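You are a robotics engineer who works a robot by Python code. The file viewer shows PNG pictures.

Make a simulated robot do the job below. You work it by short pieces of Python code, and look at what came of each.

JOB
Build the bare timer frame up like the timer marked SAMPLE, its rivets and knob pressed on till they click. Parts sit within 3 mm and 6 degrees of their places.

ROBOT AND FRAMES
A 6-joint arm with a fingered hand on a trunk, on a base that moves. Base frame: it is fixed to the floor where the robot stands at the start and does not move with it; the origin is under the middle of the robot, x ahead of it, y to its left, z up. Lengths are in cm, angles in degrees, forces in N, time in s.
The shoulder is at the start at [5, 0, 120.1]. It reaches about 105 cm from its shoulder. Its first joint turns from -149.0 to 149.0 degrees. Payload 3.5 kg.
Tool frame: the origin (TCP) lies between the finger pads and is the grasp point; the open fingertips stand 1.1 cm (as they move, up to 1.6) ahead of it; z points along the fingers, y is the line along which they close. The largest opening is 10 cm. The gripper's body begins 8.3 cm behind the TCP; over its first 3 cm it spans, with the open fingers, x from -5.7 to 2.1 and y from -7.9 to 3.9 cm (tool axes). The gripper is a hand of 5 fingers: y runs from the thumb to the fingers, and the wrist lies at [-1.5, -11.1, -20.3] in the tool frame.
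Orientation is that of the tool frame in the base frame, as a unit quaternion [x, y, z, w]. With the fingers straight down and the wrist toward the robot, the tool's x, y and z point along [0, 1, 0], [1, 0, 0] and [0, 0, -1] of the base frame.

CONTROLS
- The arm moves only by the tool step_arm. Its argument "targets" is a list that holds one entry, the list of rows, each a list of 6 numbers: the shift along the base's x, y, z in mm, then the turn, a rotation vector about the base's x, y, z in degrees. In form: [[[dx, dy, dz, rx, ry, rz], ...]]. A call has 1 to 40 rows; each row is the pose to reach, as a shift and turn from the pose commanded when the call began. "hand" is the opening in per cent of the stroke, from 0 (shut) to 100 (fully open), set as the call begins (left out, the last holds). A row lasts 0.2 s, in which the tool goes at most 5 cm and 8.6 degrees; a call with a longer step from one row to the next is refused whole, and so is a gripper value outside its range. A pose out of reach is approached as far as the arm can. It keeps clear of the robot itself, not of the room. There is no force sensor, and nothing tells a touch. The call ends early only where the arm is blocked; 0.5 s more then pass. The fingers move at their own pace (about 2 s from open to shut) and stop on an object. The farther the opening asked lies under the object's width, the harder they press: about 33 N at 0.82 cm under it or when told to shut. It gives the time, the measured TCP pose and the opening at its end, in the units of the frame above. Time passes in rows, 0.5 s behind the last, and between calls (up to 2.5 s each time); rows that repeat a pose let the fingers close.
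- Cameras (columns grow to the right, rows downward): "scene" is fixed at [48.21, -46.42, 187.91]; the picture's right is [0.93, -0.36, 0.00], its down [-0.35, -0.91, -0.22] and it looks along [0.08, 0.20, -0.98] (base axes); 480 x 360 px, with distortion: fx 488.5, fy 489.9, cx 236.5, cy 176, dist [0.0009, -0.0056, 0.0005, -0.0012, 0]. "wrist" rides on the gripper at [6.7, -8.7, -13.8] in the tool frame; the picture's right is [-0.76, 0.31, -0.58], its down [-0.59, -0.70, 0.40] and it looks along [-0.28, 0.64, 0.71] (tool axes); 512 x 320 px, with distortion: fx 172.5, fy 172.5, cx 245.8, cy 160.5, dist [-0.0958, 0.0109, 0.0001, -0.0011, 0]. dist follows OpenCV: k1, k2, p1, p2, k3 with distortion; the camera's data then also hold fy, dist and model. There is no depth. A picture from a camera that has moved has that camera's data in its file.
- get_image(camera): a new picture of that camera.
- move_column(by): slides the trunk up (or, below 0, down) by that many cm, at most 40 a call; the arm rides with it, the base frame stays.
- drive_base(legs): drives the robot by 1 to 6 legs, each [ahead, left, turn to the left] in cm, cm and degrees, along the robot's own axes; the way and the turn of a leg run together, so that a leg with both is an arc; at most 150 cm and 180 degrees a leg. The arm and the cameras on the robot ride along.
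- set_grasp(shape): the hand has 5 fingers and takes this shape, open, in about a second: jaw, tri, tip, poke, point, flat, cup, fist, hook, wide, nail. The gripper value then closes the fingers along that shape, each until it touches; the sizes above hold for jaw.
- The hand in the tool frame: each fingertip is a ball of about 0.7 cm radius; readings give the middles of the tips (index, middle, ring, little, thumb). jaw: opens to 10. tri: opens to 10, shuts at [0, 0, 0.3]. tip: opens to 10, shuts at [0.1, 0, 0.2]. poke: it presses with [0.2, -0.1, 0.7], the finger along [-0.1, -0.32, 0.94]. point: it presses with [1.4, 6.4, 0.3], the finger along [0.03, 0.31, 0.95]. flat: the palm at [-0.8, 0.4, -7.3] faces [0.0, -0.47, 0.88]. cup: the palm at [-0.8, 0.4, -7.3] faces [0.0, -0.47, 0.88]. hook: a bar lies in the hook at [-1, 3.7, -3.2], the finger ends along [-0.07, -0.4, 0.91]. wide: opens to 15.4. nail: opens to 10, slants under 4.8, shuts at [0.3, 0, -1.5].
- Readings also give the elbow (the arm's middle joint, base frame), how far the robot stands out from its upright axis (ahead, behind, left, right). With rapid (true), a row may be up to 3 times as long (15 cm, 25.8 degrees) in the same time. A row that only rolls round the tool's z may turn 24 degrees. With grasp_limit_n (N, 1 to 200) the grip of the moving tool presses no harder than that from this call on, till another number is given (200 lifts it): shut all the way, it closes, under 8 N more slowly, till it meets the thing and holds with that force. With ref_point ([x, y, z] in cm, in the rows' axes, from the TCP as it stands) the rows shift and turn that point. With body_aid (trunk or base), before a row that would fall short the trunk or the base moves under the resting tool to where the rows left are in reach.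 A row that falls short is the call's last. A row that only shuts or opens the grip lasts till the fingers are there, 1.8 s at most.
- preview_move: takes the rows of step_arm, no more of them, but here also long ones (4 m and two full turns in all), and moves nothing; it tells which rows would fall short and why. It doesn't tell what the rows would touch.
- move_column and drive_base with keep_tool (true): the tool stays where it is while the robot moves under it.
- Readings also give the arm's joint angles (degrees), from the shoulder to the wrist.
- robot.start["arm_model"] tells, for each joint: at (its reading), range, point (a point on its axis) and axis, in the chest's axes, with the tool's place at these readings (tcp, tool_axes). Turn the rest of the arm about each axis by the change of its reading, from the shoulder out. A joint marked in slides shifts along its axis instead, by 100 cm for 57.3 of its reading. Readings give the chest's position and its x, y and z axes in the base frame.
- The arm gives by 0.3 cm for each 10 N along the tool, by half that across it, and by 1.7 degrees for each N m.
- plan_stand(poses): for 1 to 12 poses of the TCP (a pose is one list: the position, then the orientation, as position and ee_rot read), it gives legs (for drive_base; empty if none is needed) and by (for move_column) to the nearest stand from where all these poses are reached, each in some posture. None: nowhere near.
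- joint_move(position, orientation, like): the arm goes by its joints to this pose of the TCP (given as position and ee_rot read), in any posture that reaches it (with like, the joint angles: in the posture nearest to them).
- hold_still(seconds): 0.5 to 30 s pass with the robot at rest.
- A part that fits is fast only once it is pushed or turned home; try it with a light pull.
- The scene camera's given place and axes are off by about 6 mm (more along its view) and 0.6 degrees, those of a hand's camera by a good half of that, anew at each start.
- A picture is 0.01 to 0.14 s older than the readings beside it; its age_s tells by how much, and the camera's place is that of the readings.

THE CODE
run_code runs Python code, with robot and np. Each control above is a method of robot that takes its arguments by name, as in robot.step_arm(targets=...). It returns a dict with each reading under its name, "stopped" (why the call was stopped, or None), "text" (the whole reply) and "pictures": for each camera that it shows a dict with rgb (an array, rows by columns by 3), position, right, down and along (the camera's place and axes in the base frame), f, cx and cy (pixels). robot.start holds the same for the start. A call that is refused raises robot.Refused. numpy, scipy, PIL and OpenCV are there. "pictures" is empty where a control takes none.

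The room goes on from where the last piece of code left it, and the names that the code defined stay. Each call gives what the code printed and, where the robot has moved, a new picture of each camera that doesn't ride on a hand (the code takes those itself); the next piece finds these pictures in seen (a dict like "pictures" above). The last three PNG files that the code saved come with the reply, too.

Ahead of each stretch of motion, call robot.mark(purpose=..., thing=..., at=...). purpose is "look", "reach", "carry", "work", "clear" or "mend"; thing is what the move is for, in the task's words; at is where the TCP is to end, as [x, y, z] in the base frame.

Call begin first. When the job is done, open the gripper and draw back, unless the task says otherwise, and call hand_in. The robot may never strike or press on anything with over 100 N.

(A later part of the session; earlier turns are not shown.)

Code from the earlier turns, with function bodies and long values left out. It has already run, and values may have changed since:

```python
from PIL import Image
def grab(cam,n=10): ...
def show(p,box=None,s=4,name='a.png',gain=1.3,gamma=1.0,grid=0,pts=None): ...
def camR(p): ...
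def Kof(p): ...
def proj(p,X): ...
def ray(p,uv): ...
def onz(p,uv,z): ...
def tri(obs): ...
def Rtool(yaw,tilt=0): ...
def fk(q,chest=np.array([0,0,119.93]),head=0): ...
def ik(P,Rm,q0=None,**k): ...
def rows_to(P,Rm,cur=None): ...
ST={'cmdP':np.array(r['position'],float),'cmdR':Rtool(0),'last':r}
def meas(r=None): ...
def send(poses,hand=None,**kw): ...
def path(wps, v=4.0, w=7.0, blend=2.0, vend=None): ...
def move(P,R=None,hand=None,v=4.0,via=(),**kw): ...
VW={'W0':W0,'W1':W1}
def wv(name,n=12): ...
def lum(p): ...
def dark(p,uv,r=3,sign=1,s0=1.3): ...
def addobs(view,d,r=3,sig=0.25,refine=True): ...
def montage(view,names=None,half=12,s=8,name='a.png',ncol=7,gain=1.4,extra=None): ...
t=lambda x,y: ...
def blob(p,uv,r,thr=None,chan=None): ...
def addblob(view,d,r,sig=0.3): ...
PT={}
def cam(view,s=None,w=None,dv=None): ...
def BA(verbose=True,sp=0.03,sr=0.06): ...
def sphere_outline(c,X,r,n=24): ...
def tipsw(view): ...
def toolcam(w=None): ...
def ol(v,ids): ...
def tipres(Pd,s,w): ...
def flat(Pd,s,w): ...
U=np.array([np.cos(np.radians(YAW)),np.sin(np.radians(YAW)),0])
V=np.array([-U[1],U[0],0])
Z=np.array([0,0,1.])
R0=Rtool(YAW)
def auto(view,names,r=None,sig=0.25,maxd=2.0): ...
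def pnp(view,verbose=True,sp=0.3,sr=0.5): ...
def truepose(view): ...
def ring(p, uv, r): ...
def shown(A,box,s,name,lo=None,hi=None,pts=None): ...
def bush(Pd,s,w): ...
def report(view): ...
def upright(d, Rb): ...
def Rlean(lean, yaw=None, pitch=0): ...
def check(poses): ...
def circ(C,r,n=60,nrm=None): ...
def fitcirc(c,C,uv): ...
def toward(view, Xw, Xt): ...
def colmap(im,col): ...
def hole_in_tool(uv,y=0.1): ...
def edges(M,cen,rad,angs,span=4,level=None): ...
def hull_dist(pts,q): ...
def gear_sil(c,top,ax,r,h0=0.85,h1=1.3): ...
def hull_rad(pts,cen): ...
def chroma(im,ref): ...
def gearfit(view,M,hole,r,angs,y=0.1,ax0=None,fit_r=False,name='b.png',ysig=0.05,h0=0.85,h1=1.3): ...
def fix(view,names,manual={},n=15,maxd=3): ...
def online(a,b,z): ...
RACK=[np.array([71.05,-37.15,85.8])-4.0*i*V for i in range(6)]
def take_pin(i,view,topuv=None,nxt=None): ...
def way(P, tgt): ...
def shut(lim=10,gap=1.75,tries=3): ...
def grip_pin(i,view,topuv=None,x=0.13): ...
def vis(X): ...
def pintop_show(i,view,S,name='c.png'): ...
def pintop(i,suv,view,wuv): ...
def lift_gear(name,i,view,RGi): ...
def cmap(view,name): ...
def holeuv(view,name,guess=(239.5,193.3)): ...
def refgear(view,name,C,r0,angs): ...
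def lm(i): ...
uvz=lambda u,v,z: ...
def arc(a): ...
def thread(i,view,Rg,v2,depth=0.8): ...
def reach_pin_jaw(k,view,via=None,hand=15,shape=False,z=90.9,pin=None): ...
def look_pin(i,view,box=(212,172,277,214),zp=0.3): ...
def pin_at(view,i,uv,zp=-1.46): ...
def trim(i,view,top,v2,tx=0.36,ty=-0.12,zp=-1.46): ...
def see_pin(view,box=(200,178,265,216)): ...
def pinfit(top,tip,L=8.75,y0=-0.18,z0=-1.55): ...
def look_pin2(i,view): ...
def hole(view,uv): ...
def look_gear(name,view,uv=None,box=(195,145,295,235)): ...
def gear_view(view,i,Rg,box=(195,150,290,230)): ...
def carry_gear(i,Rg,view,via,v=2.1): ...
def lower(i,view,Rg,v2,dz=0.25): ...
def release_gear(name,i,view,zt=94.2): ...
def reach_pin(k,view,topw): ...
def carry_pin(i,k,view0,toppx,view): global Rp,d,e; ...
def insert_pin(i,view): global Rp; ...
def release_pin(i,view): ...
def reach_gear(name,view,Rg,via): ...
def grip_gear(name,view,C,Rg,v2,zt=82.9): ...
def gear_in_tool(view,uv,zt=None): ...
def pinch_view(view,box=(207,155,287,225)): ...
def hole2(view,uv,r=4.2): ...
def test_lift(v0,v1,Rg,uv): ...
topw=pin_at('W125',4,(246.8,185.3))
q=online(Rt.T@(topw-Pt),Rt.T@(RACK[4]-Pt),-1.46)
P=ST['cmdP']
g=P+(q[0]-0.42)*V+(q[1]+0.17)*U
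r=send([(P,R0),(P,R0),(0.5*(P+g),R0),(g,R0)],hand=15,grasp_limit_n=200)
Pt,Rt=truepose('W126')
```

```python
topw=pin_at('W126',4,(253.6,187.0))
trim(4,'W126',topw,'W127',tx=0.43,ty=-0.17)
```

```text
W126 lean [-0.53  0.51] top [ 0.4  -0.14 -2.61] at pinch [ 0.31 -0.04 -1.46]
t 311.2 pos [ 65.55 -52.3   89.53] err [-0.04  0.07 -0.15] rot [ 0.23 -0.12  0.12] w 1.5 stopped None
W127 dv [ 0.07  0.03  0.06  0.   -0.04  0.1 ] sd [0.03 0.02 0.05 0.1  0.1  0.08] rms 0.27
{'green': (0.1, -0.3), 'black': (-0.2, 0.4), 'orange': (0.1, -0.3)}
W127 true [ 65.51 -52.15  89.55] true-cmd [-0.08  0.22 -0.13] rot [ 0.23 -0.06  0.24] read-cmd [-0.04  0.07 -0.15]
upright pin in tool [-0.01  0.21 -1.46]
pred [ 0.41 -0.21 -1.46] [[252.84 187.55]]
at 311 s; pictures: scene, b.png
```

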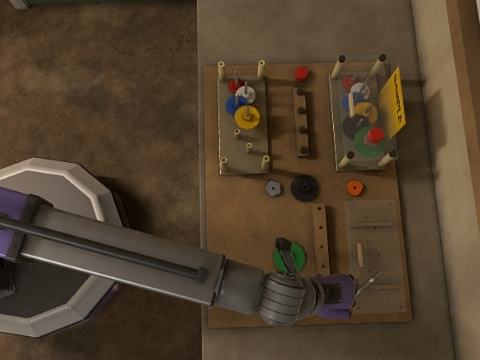

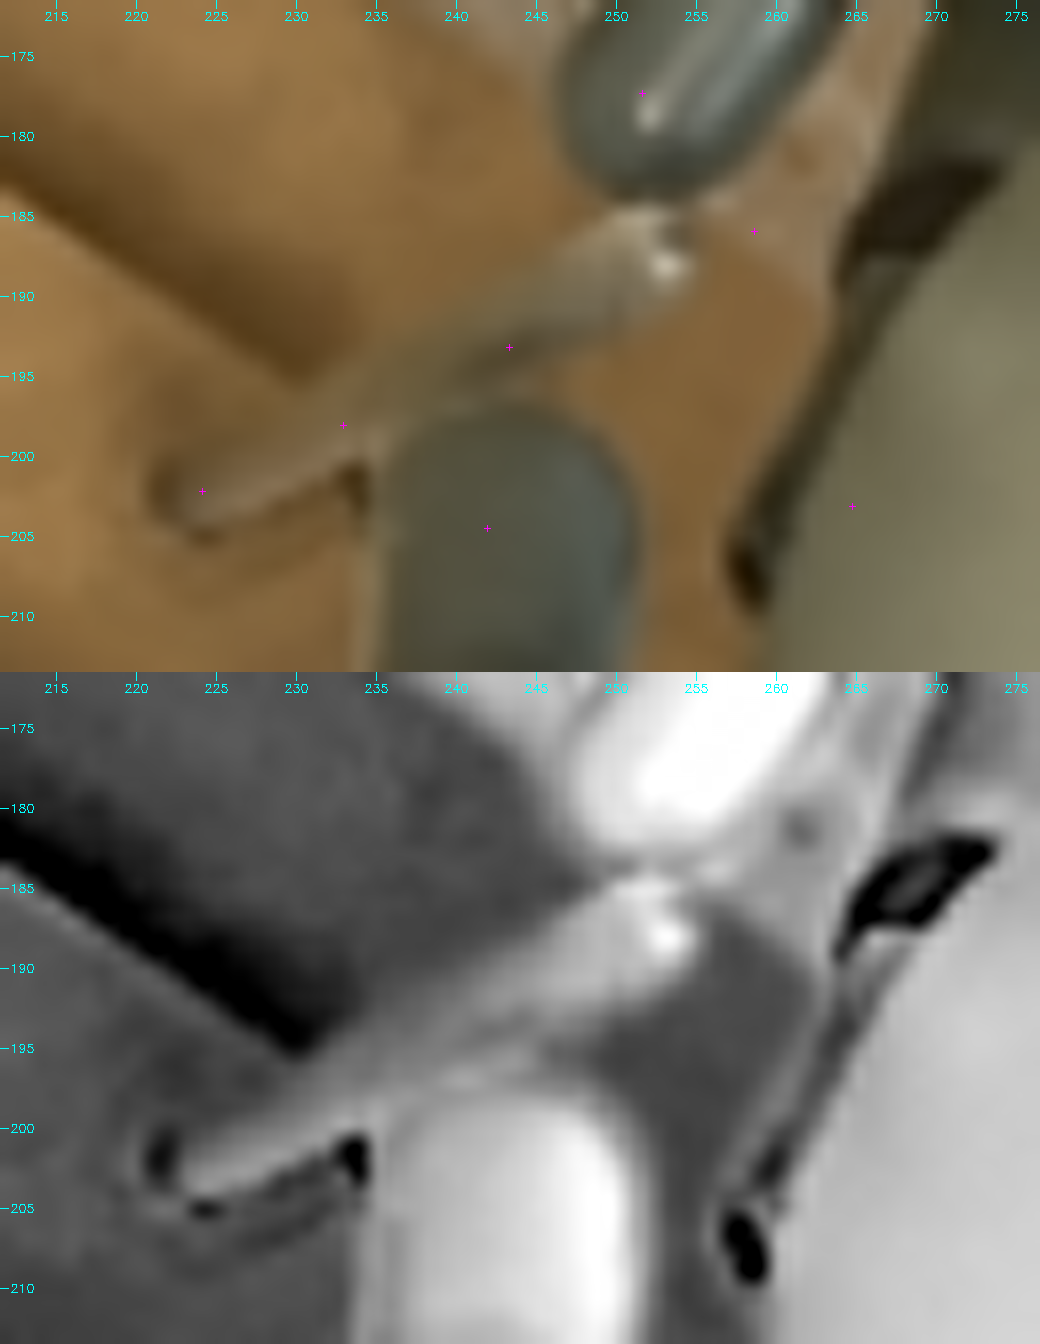

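```python
pin_at('W127',4,(252.4,187.7))
robot.mark(purpose='reach',thing='axle pin 5',at=list(ST['cmdP']))
P=ST['cmdP']
r=send([(P,R0)]*3,hand=0,grasp_limit_n=5);print(r['fingertips'])
look_pin(4,'W128',box=(205,172,270,214),zp=-1.46)
```

```text
W127 lean [-0.57  0.55] top [ 0.55 -0.35 -2.72] at pinch [ 0.44 -0.24 -1.46]
t 313.0 pos [ 65.51 -52.32  89.53] err [-0.08  0.05 -0.15] rot [ 0.23 -0.12  0.12] w 0.04 stopped None
[[0.5, 0.7, -1.59], [-0.8, -1.65, -4.22], [-2.31, -1.94, -5.01], [-3.11, -1.79, -5.84], [0.19, -0.95, -1.42]]
W128 dv [ 0.05  0.    0.05 -0.01 -0.04  0.09] sd [0.03 0.02 0.06 0.1  0.1  0.08] rms 0.39
{'green': (0.1, -0.3), 'black': (-0.4, 0.6), 'orange': (0.3, -0.4)}
W128 true [ 65.45 -52.19  89.54] true-cmd [-0.13  0.19 -0.14] rot [ 0.22 -0.07  0.22] read-cmd [-0.08  0.05 -0.15]
upright pin in tool [ 0.05  0.26 -1.46]
at 313 s; pictures: scene, b.png
```

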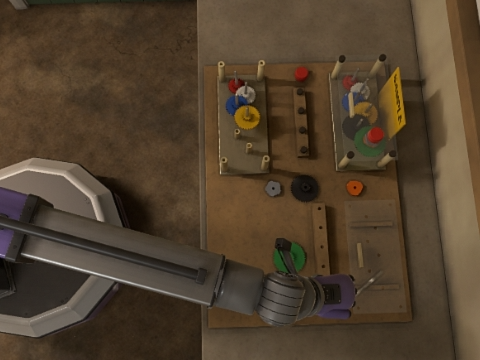

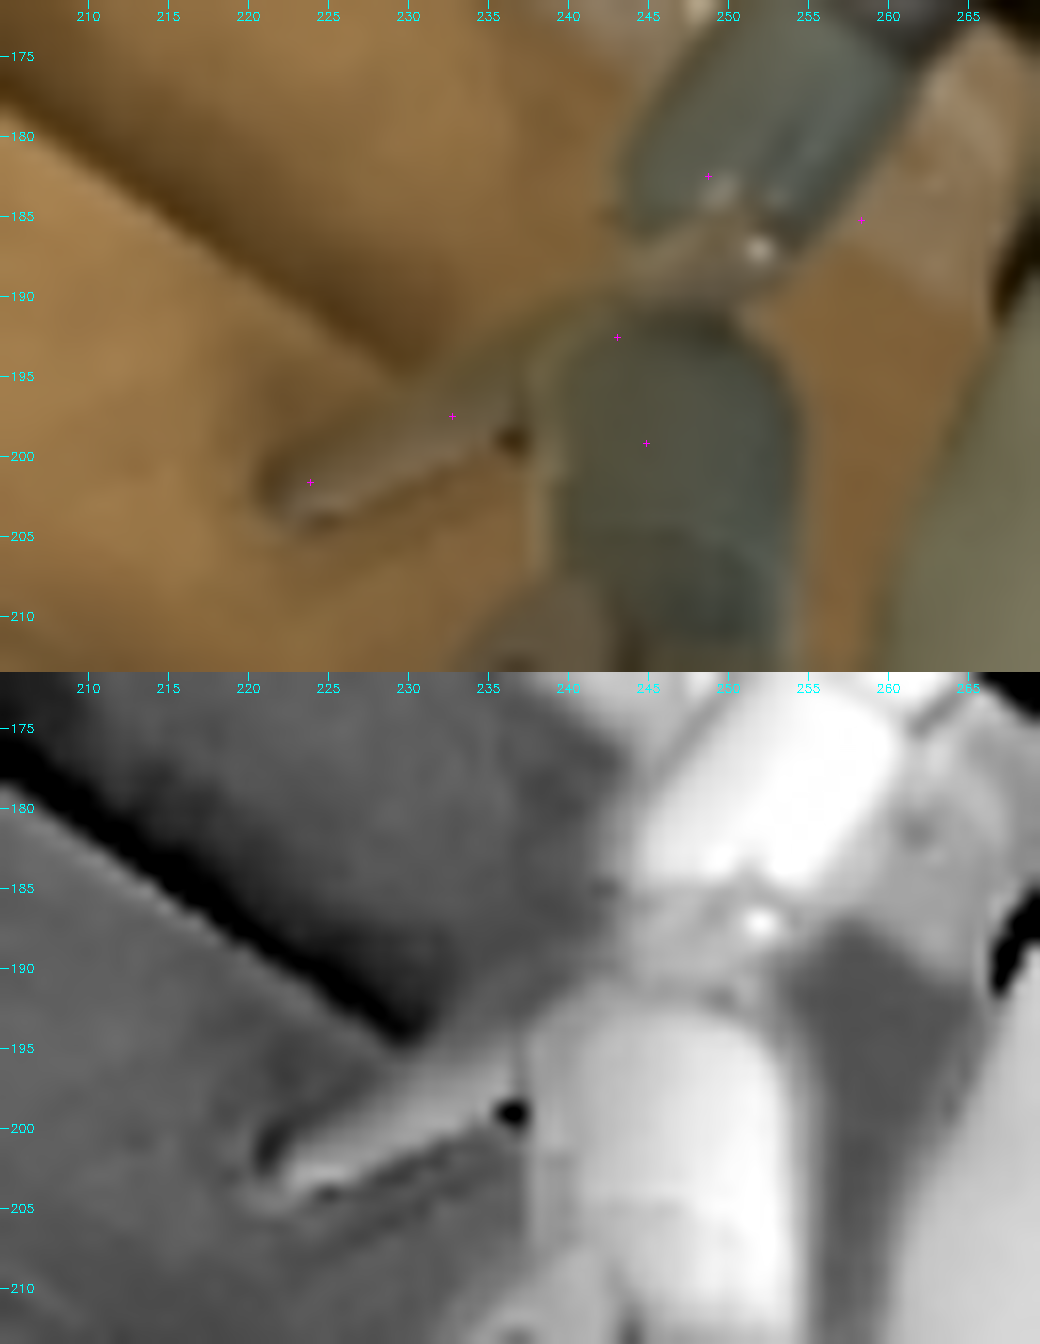

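```python
pin_at('W128',4,(251.3,186.8))
r=send([(ST['cmdP']+0.13*V,R0)]);print(r['fingertips'])
look_pin(4,'W129',box=(205,172,270,214),zp=-1.46)
```

```text
W128 lean [-0.6   0.63] top [ 0.68 -0.35 -2.72] at pinch [ 0.56 -0.23 -1.46]
t 313.5 pos [ 65.52 -52.27  89.52] err [-0.11 -0.02 -0.16] rot [ 0.23 -0.12  0.12] w 0.04 stopped None
[[0.5, 0.7, -1.59], [-0.89, -1.56, -4.55], [-2.28, -1.91, -5.29], [-3.24, -1.68, -6.14], [0.22, -1.01, -1.61]]
W129 dv [ 0.06 -0.01  0.05 -0.   -0.04  0.05] sd [0.03 0.02 0.05 0.1  0.1  0.07] rms 0.23
{'green': (0.1, -0.2), 'black': (-0.2, 0.3), 'orange': (0.2, -0.3)}
W129 true [ 65.47 -52.15  89.53] true-cmd [-0.16  0.1  -0.15] rot [ 0.22 -0.07  0.18] read-cmd [-0.11 -0.02 -0.16]
upright pin in tool [ 0.    0.25 -1.46]
at 314 s; pictures: scene, b.png
```

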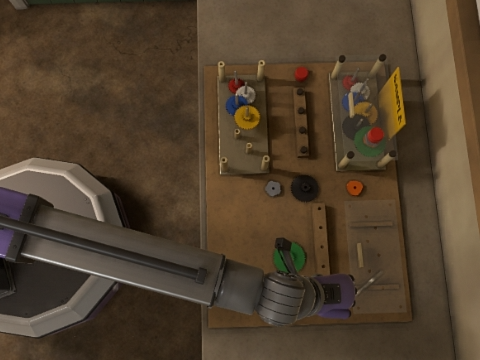

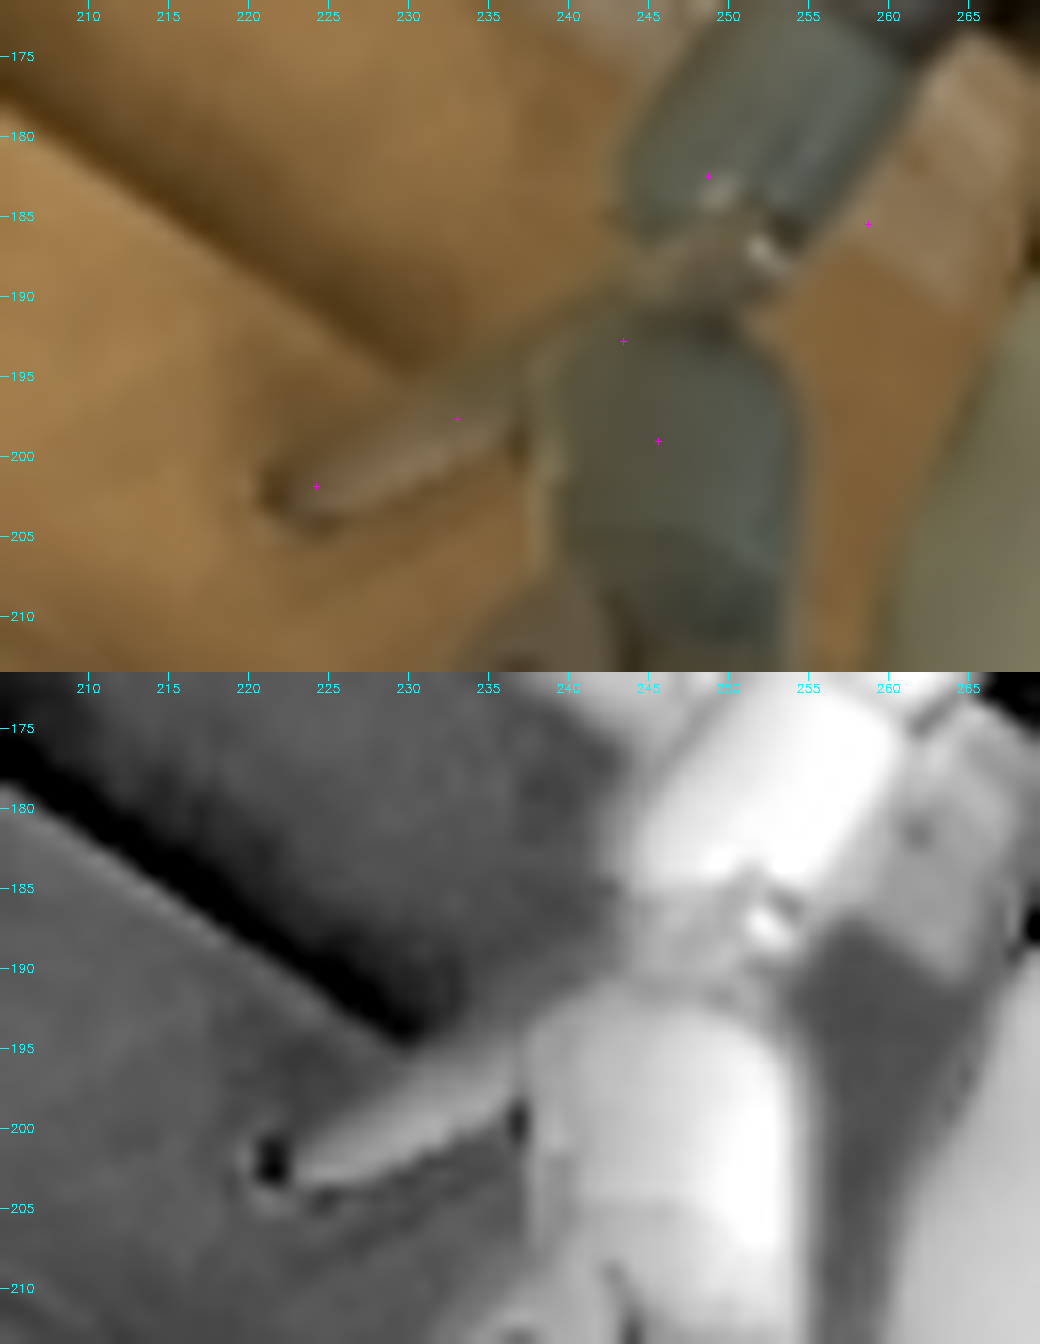

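```python
pin_at('W129',4,(251.6,187.0))
r=send([(ST['cmdP']+0.13*V,R0)]);print(r['fingertips'])
look_pin(4,'W130',box=(205,172,270,214),zp=-1.46)
```

```text
W129 lean [-0.61  0.65] top [ 0.66 -0.35 -2.73] at pinch [ 0.52 -0.23 -1.46]
t 314.2 pos [ 65.63 -52.06  89.57] err [-0.05  0.07 -0.11] rot [ 0.29 -0.21  0.12] w 0.03 stopped None
[[0.5, 0.7, -1.59], [-0.89, -1.56, -4.55], [-2.28, -1.91, -5.29], [-3.24, -1.68, -6.14], [0.24, -0.98, -1.5]]
W130 dv [ 0.08  0.07 -0.02 -0.01 -0.    0.05] sd [0.03 0.02 0.05 0.1  0.09 0.07] rms 0.15
{'green': (0.1, -0.3), 'black': (-0.2, 0.2), 'orange': (0.1, -0.0)}
W130 true [ 65.61 -51.96  89.57] true-cmd [-0.07  0.16 -0.11] rot [ 0.3  -0.12  0.22] read-cmd [-0.05  0.07 -0.11]
upright pin in tool [-0.21  0.19 -1.46]
at 314 s; pictures: scene, b.png
```

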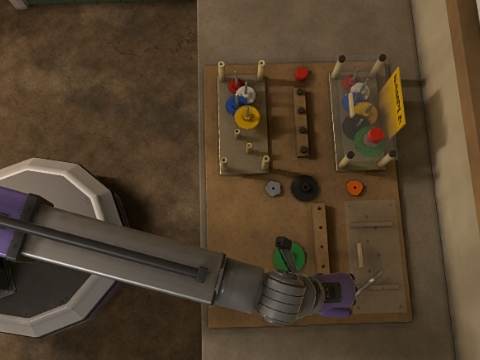

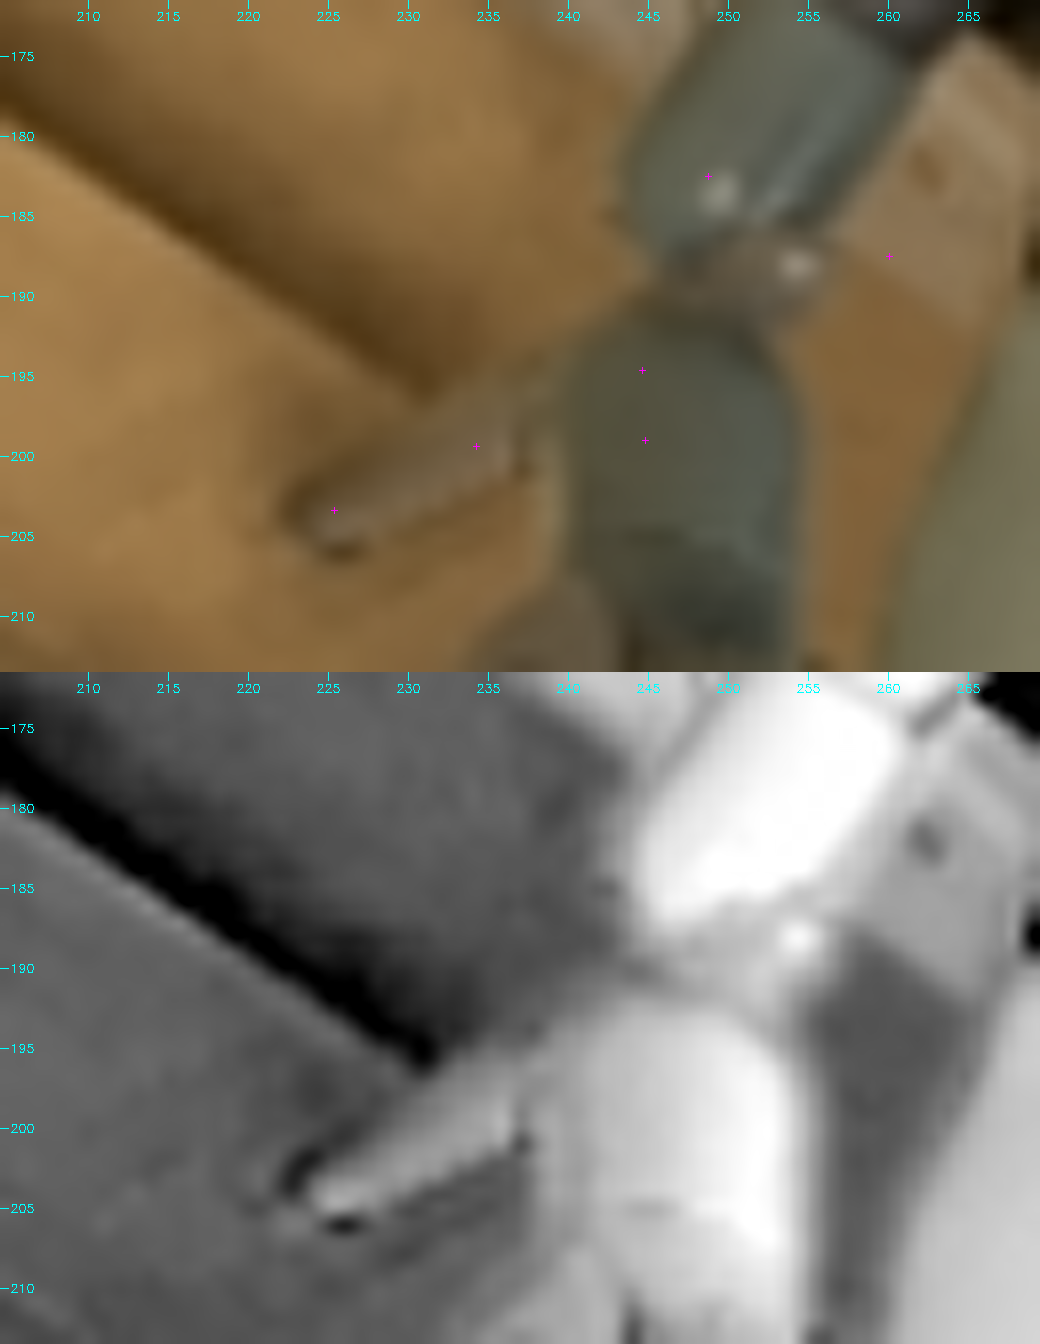

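```python
pin_at('W130',4,(253.6,188.4))
b=PT['b5'];robot.mark(purpose='carry',thing='axle pin 5',at=[b[0],b[1],90.3])
P=ST['cmdP']
r=send([(P+h*Z-v*V+v*U,R0) for h,v in ((0.2,0.03),(0.6,0.04),(1.0,0.02),(1.15,0.0))]);print(r['fingertips'])
look_pin(4,'W131',box=(205,172,270,214),zp=-1.46)
```

```text
W130 lean [-0.51  0.61] top [ 0.4  -0.32 -2.69] at pinch [ 0.28 -0.22 -1.46]
t 315.5 pos [ 65.61 -52.1   90.8 ] err [-0.07  0.03 -0.03] rot [ 0.32 -0.05 -0.04] w 0.0 stopped None
[[0.53, 0.44, -1.74], [-0.76, -1.57, -4.56], [-2.29, -1.76, -5.36], [-3.24, -1.68, -6.01], [0.28, -0.75, -1.62]]
W131 dv [ 0.12 -0.04  0.01 -0.02 -0.04  0.08] sd [0.04 0.02 0.06 0.1  0.1  0.08] rms 0.36
{'green': (0.1, -0.4), 'black': (-0.2, 0.6), 'orange': (0.2, -0.3)}
W131 true [ 65.65 -51.99  90.7 ] true-cmd [-0.02  0.14 -0.13] rot [ 0.28 -0.07  0.22] read-cmd [-0.07  0.03 -0.03]
upright pin in tool [-0.2   0.13 -1.46]
at 316 s; pictures: scene, b.png
```

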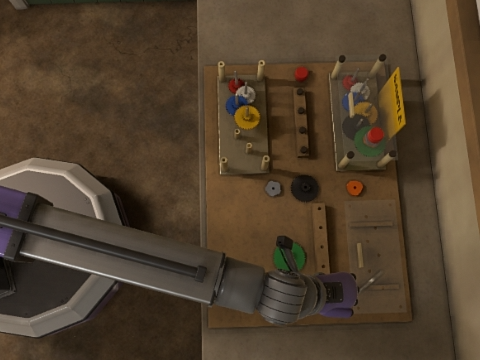

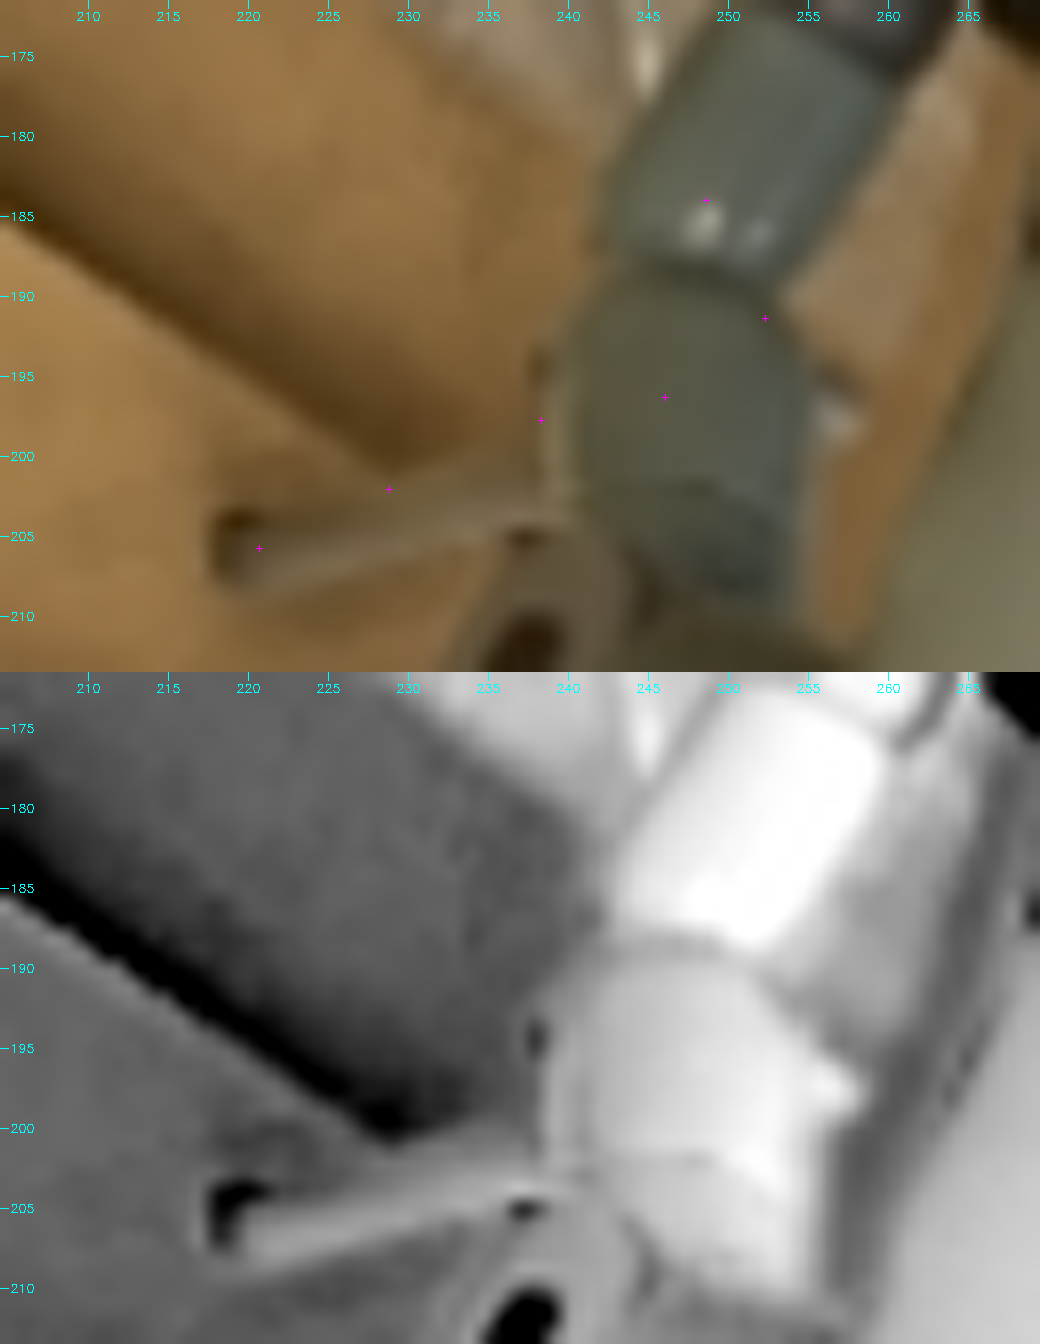

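```python
topw=pin_at('W131',4,(255.8,197.7))
Pt,Rt=truepose('W131')
X=online(RACK[4],topw,91.1);g=toward('W131',X,np.array([0.42,-0.16,-1.46]))
robot.mark(purpose='mend',thing='axle pin 5',at=list(g))
P=ST['cmdP']
r=send([(P,R0),(P,R0),(P+(g-P)*[0.5,0.5,0.1],R0),(P+(g-P)*[1,1,0.3],R0),(P+(g-P)*[1,1,0.8],R0),(g,R0)],hand=16,grasp_limit_n=200);print(r['fingertips'])
look_pin(4,'W132',zp=-1.46)
Pt,Rt=truepose('W132');print('pred',online(Rt.T@(topw-Pt),Rt.T@(RACK[4]-Pt),-1.46),proj(cam('W132'),topw))
```

```text
W131 lean [-0.37 -0.56] top [-0.76 -0.24 -1.57] at pinch [-0.75 -0.23 -1.46]
t 317.6 pos [ 65.27 -53.08  89.74] err [-0.04  0.07 -0.02] rot [ 0.32 -0.05 -0.04] w 1.51 stopped None
[[0.32, 1.53, -1.44], [-0.92, -1.14, -3.24], [-2.39, -1.62, -4.08], [-3.25, -1.62, -4.94], [0.19, -1.6, -1.56]]
W132 dv [ 0.04  0.05  0.05 -0.   -0.03  0.07] sd [0.03 0.02 0.05 0.1  0.1  0.08] rms 0.36
{'green': (0.1, -0.3), 'black': (-0.4, 0.5), 'orange': (0.4, -0.2)}
W132 true [ 65.22 -53.04  89.66] true-cmd [-0.09  0.11 -0.1 ] rot [ 0.3  -0.17  0.29] read-cmd [-0.04  0.07 -0.02]
upright pin in tool [ 0.93  0.2  -1.45]
pred [ 0.47 -0.11 -1.46] [[253.66 187.46]]
at 318 s; pictures: scene, b.png
```

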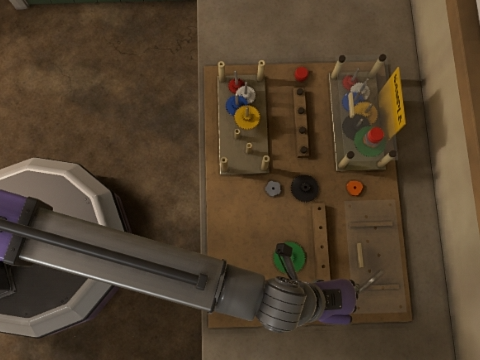

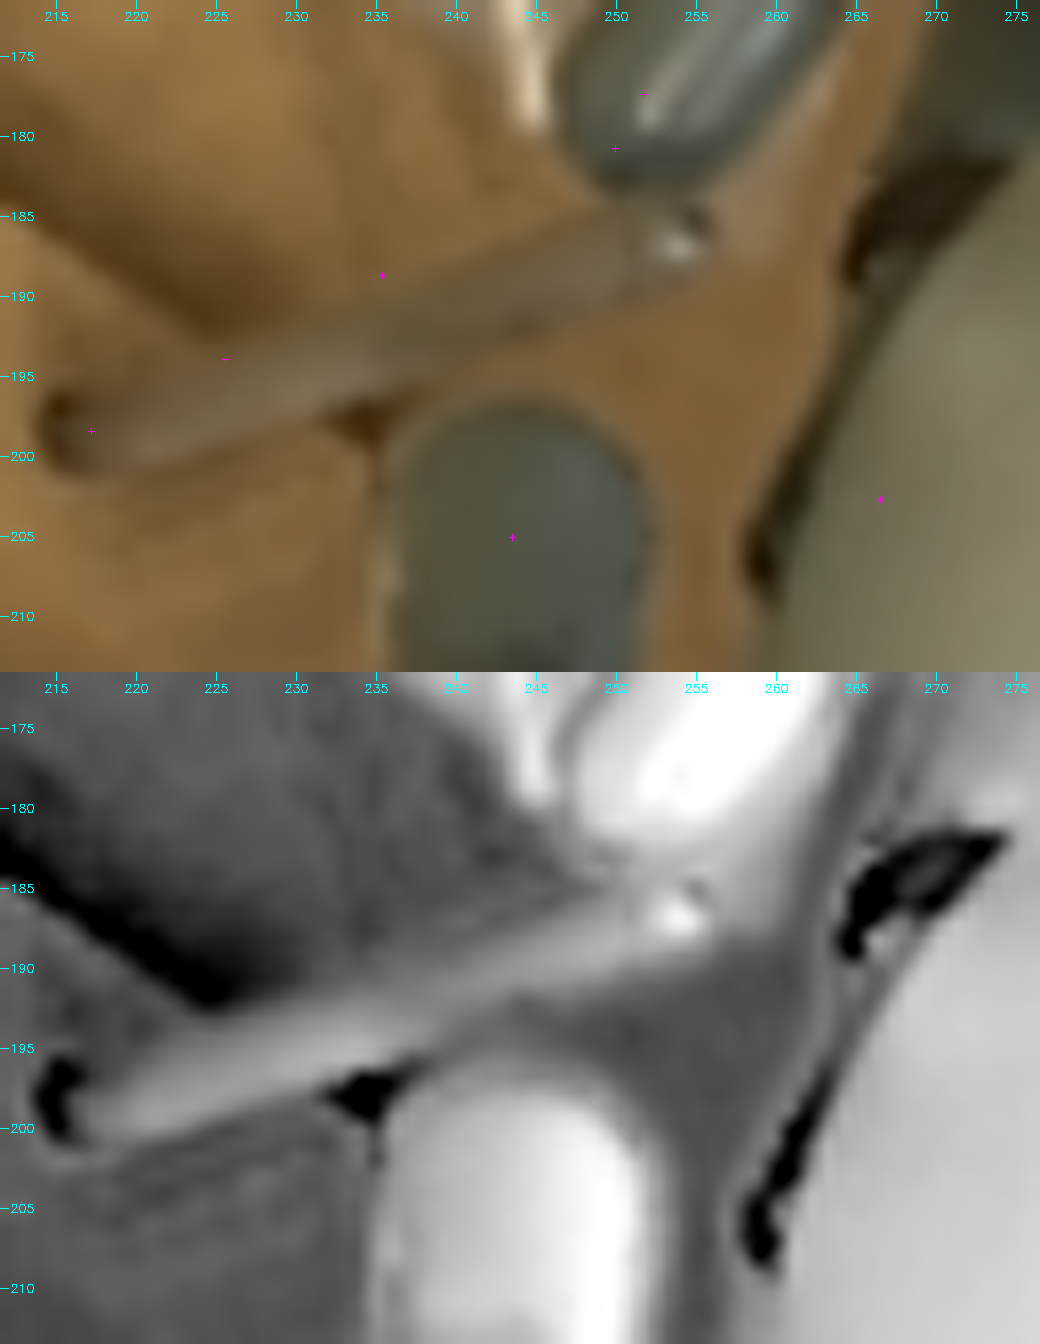

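```python
topw=pin_at('W132',4,(253.2,186.4))
trim(4,'W132',topw,'W133',tx=0.41,ty=-0.19)
```

```text
W132 lean [-0.3  -0.48] top [ 0.46 -0.11 -2.6 ] at pinch [ 0.53 -0.05 -1.46]
t 318.2 pos [ 65.4  -53.03  89.71] err [-0.08  0.04 -0.05] rot [ 0.32 -0.05 -0.04] w 1.51 stopped None
W133 dv [ 0.13  0.08 -0.06 -0.03 -0.01  0.07] sd [0.04 0.02 0.05 0.1  0.1  0.08] rms 0.34
{'green': (0.1, -0.6), 'black': (-0.3, 0.5), 'orange': (0.2, -0.1)}
W133 true [ 65.34 -52.96  89.7 ] true-cmd [-0.14  0.11 -0.07] rot [ 0.21 -0.13  0.26] read-cmd [-0.08  0.04 -0.05]
upright pin in tool [ 0.81  0.11 -1.46]
pred [ 0.42 -0.15 -1.46] [[253.69 188.06]]
at 318 s; pictures: scene, b.png
```

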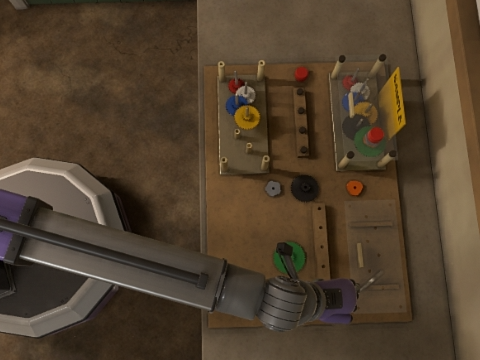

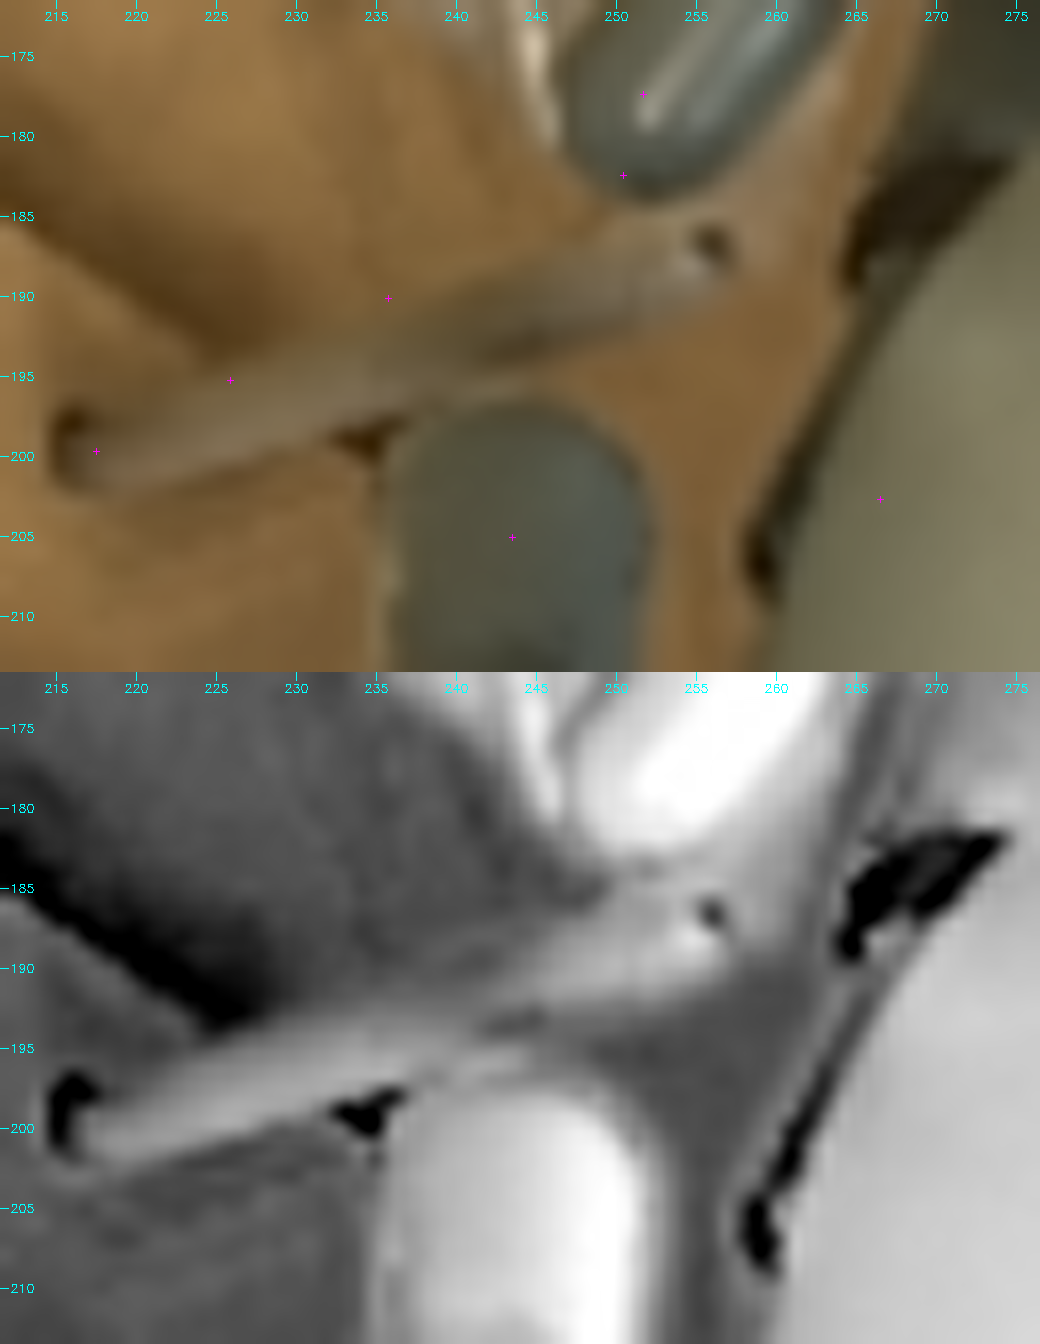

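```python
robot.mark(purpose='reach',thing='axle pin 5',at=list(ST['cmdP']))
P=ST['cmdP']
r=send([(P,R0)]*3,hand=0,grasp_limit_n=5);print(r['fingertips'])
look_pin(4,'W134',box=(205,172,270,214),zp=-1.46)
box=(228,176,266,204)
ims=[show(VW[v],box,14,'a.png',1.8,0.9,5) for v in ('W81','W106','W134')]
Image.fromarray(np.hstack(ims)).save('a.png')
```

```text
t 319.9 pos [ 65.4  -53.03  89.72] err [-0.08  0.04 -0.04] rot [ 0.32 -0.05 -0.04] w 0.03 stopped None
[[0.51, 0.66, -1.59], [-0.79, -1.62, -4.15], [-2.25, -1.89, -5.01], [-3.09, -1.72, -5.91], [0.3, -0.99, -1.63]]
W134 dv [ 0.12  0.08 -0.05 -0.02 -0.01  0.03] sd [0.04 0.02 0.05 0.1  0.1  0.07] rms 0.26
{'green': (-0.0, -0.4), 'black': (-0.2, 0.3), 'orange': (0.2, -0.1)}
W134 true [ 65.35 -52.95  89.72] true-cmd [-0.13  0.13 -0.04] rot [ 0.21 -0.14  0.23] read-cmd [-0.08  0.04 -0.04]
upright pin in tool [ 0.8   0.1  -1.46]
at 320 s; pictures: scene, b.png, a.png
```

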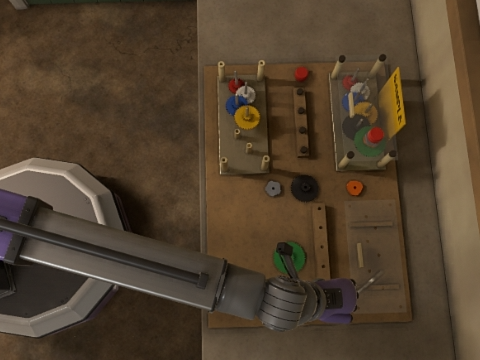

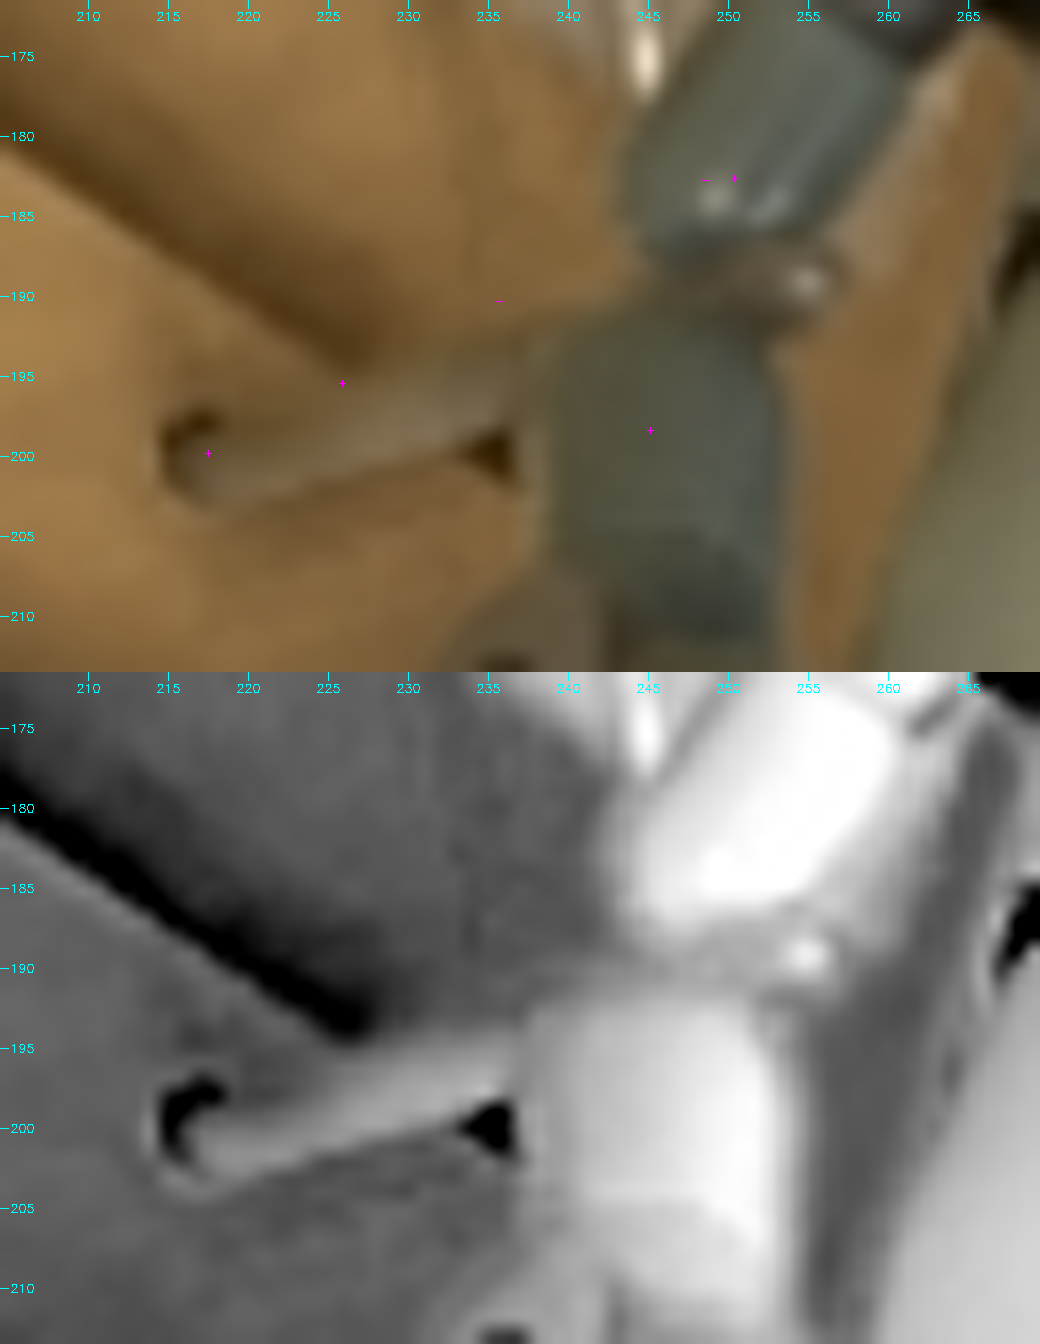

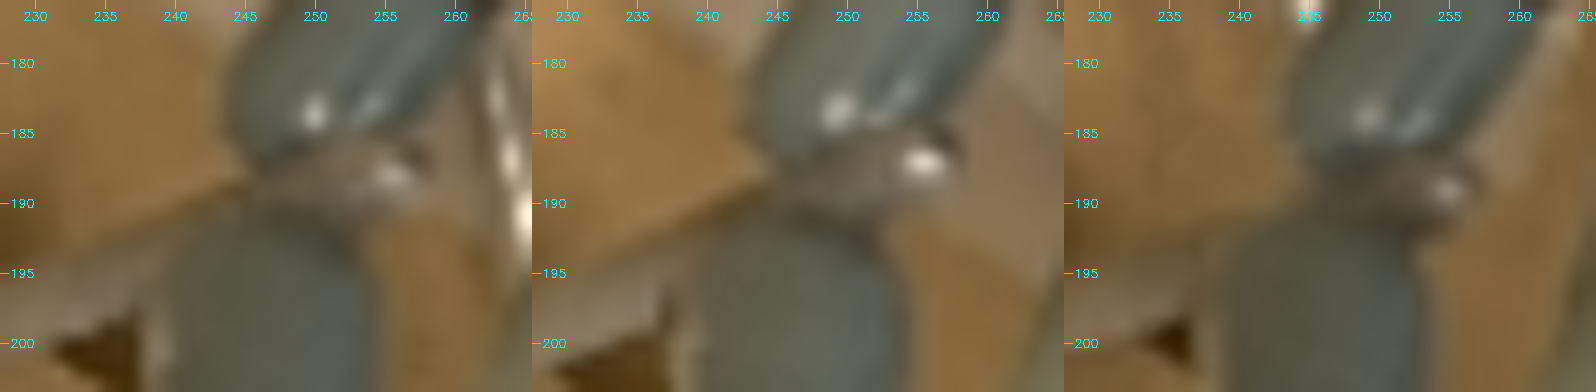

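```python
r=send([(ST['cmdP']-0.13*V,R0)]);print(r['fingertips'])
fix('W135',['green','black','orange'],n=25)
ims=[show(VW[v],box,14,'a.png',1.8,0.9,5) for v in ('W81','W106','W135')]
Image.fromarray(np.hstack(ims)).save('a.png')
```

```text
t 320.4 pos [ 65.28 -53.08  89.68] err [-0.16  0.12 -0.08] rot [ 0.32 -0.05 -0.04] w 0.03 stopped None
[[0.51, 0.66, -1.59], [-0.86, -1.45, -4.57], [-2.33, -1.92, -5.35], [-3.25, -1.7, -6.08], [0.3, -0.99, -1.63]]
W135 dv [ 0.1  -0.03  0.05 -0.01 -0.04  0.08] sd [0.04 0.03 0.06 0.1  0.1  0.08] rms 0.47
{'green': (0.2, -0.5), 'black': (-0.5, 0.7), 'orange': (0.5, -0.3)}
W135 true [ 65.36 -53.01  89.61] true-cmd [-0.08  0.19 -0.16] rot [ 0.31 -0.16  0.32] read-cmd [-0.16  0.12 -0.08]
at 320 s; pictures: scene, a.png
```

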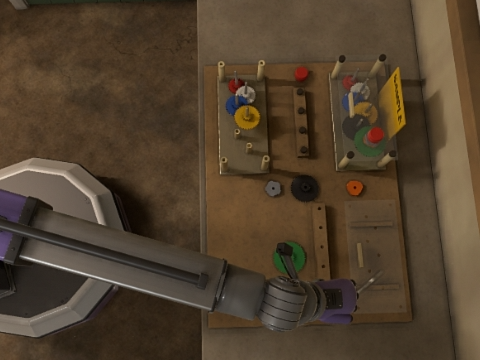

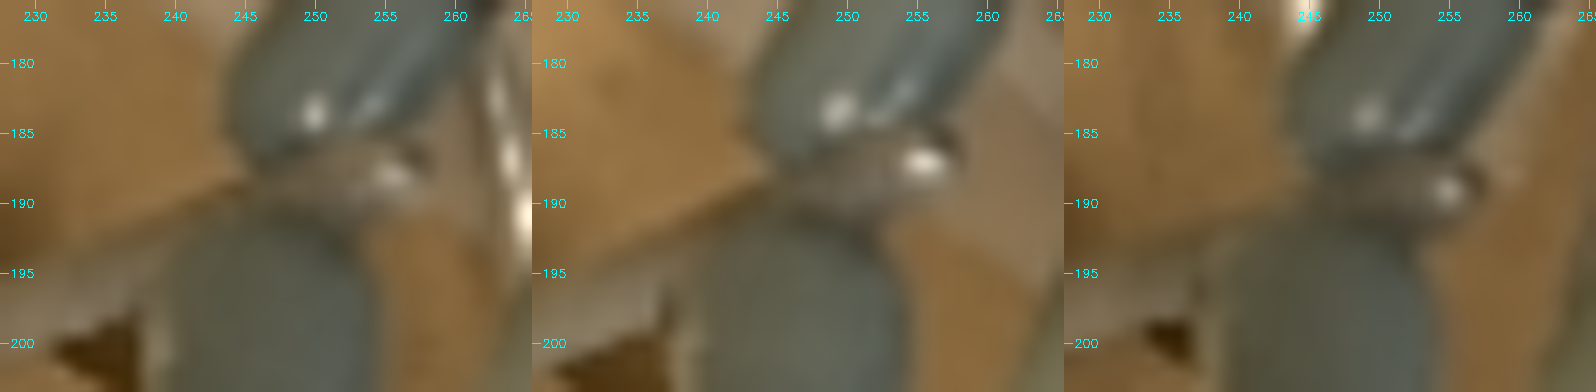

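```python
r=send([(ST['cmdP']-0.1*V,R0)]);print(r['fingertips'])
fix('W136',['green','black','orange'],n=25)
ims=[show(VW[v],box,14,'a.png',1.8,0.9,5) for v in ('W81','W106','W136')]
Image.fromarray(np.hstack(ims)).save('a.png')
```

```text
t 320.9 pos [ 65.39 -53.21  89.72] err [-0.01  0.08 -0.04] rot [ 0.32 -0.05 -0.04] w 0.03 stopped None
[[0.51, 0.66, -1.59], [-0.82, -1.55, -4.74], [-2.33, -1.92, -5.35], [-3.25, -1.7, -6.08], [0.3, -0.99, -1.63]]
W136 dv [ 0.19 -0.02  0.03 -0.01 -0.01  0.07] sd [0.04 0.03 0.05 0.09 0.1  0.08] rms 0.31
{'green': (0.2, -0.4), 'black': (-0.4, 0.3), 'orange': (0.3, -0.0)}
W136 true [ 65.36 -53.08  89.7 ] true-cmd [-0.04  0.21 -0.06] rot [ 0.28 -0.04  0.26] read-cmd [-0.01  0.08 -0.04]
at 321 s; pictures: scene, a.png
```

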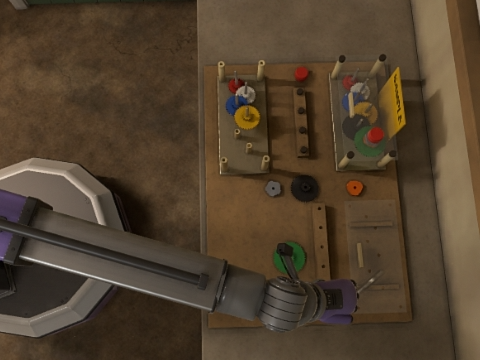

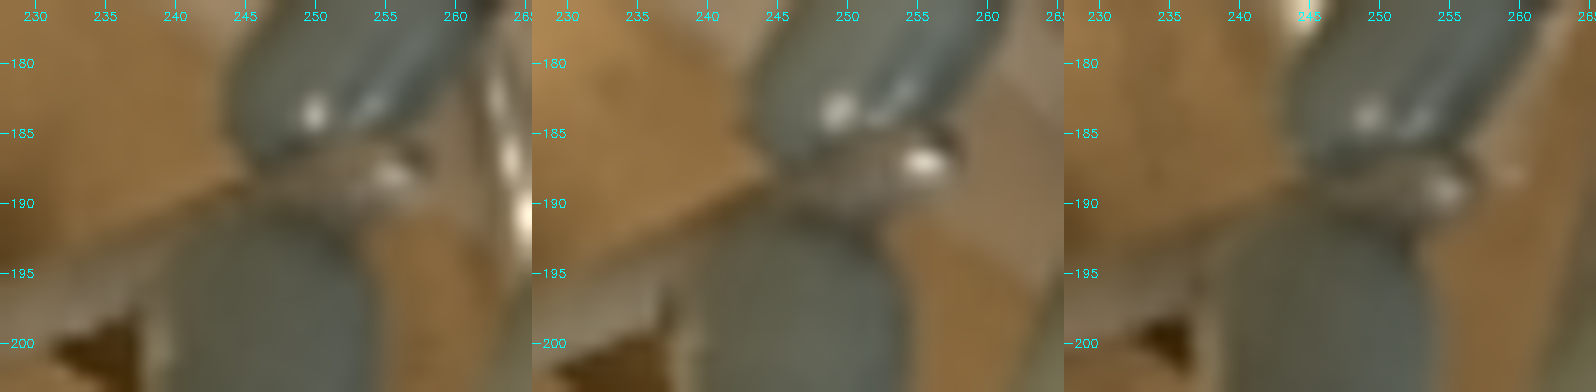

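```python
r=send([(ST['cmdP']-0.07*V,R0)]);print(r['fingertips'])
fix('W137',['green','black','orange'],n=25)
ims=[show(VW[v],box,14,'a.png',1.8,0.9,5) for v in ('W81','W106','W137')]
Image.fromarray(np.hstack(ims)).save('a.png')
```

```text
t 321.4 pos [ 65.36 -53.24  89.72] err [-0.02  0.12 -0.04] rot [ 0.32 -0.05 -0.04] w 0.03 stopped None
[[0.51, 0.66, -1.59], [-0.82, -1.55, -4.74], [-2.33, -1.92, -5.35], [-3.25, -1.7, -6.08], [0.3, -0.99, -1.63]]
W137 dv [ 0.1  -0.06  0.08  0.01 -0.05 -0.02] sd [0.05 0.05 0.07 0.1  0.1  0.09] rms 0.16
{'black': (0.0, 0.1), 'orange': (0.1, -0.3)}
W137 true [ 65.23 -53.14  89.75] true-cmd [-0.15  0.21 -0.01] rot [ 0.27 -0.08  0.17] read-cmd [-0.02  0.12 -0.04]
at 321 s; pictures: scene, a.png
```

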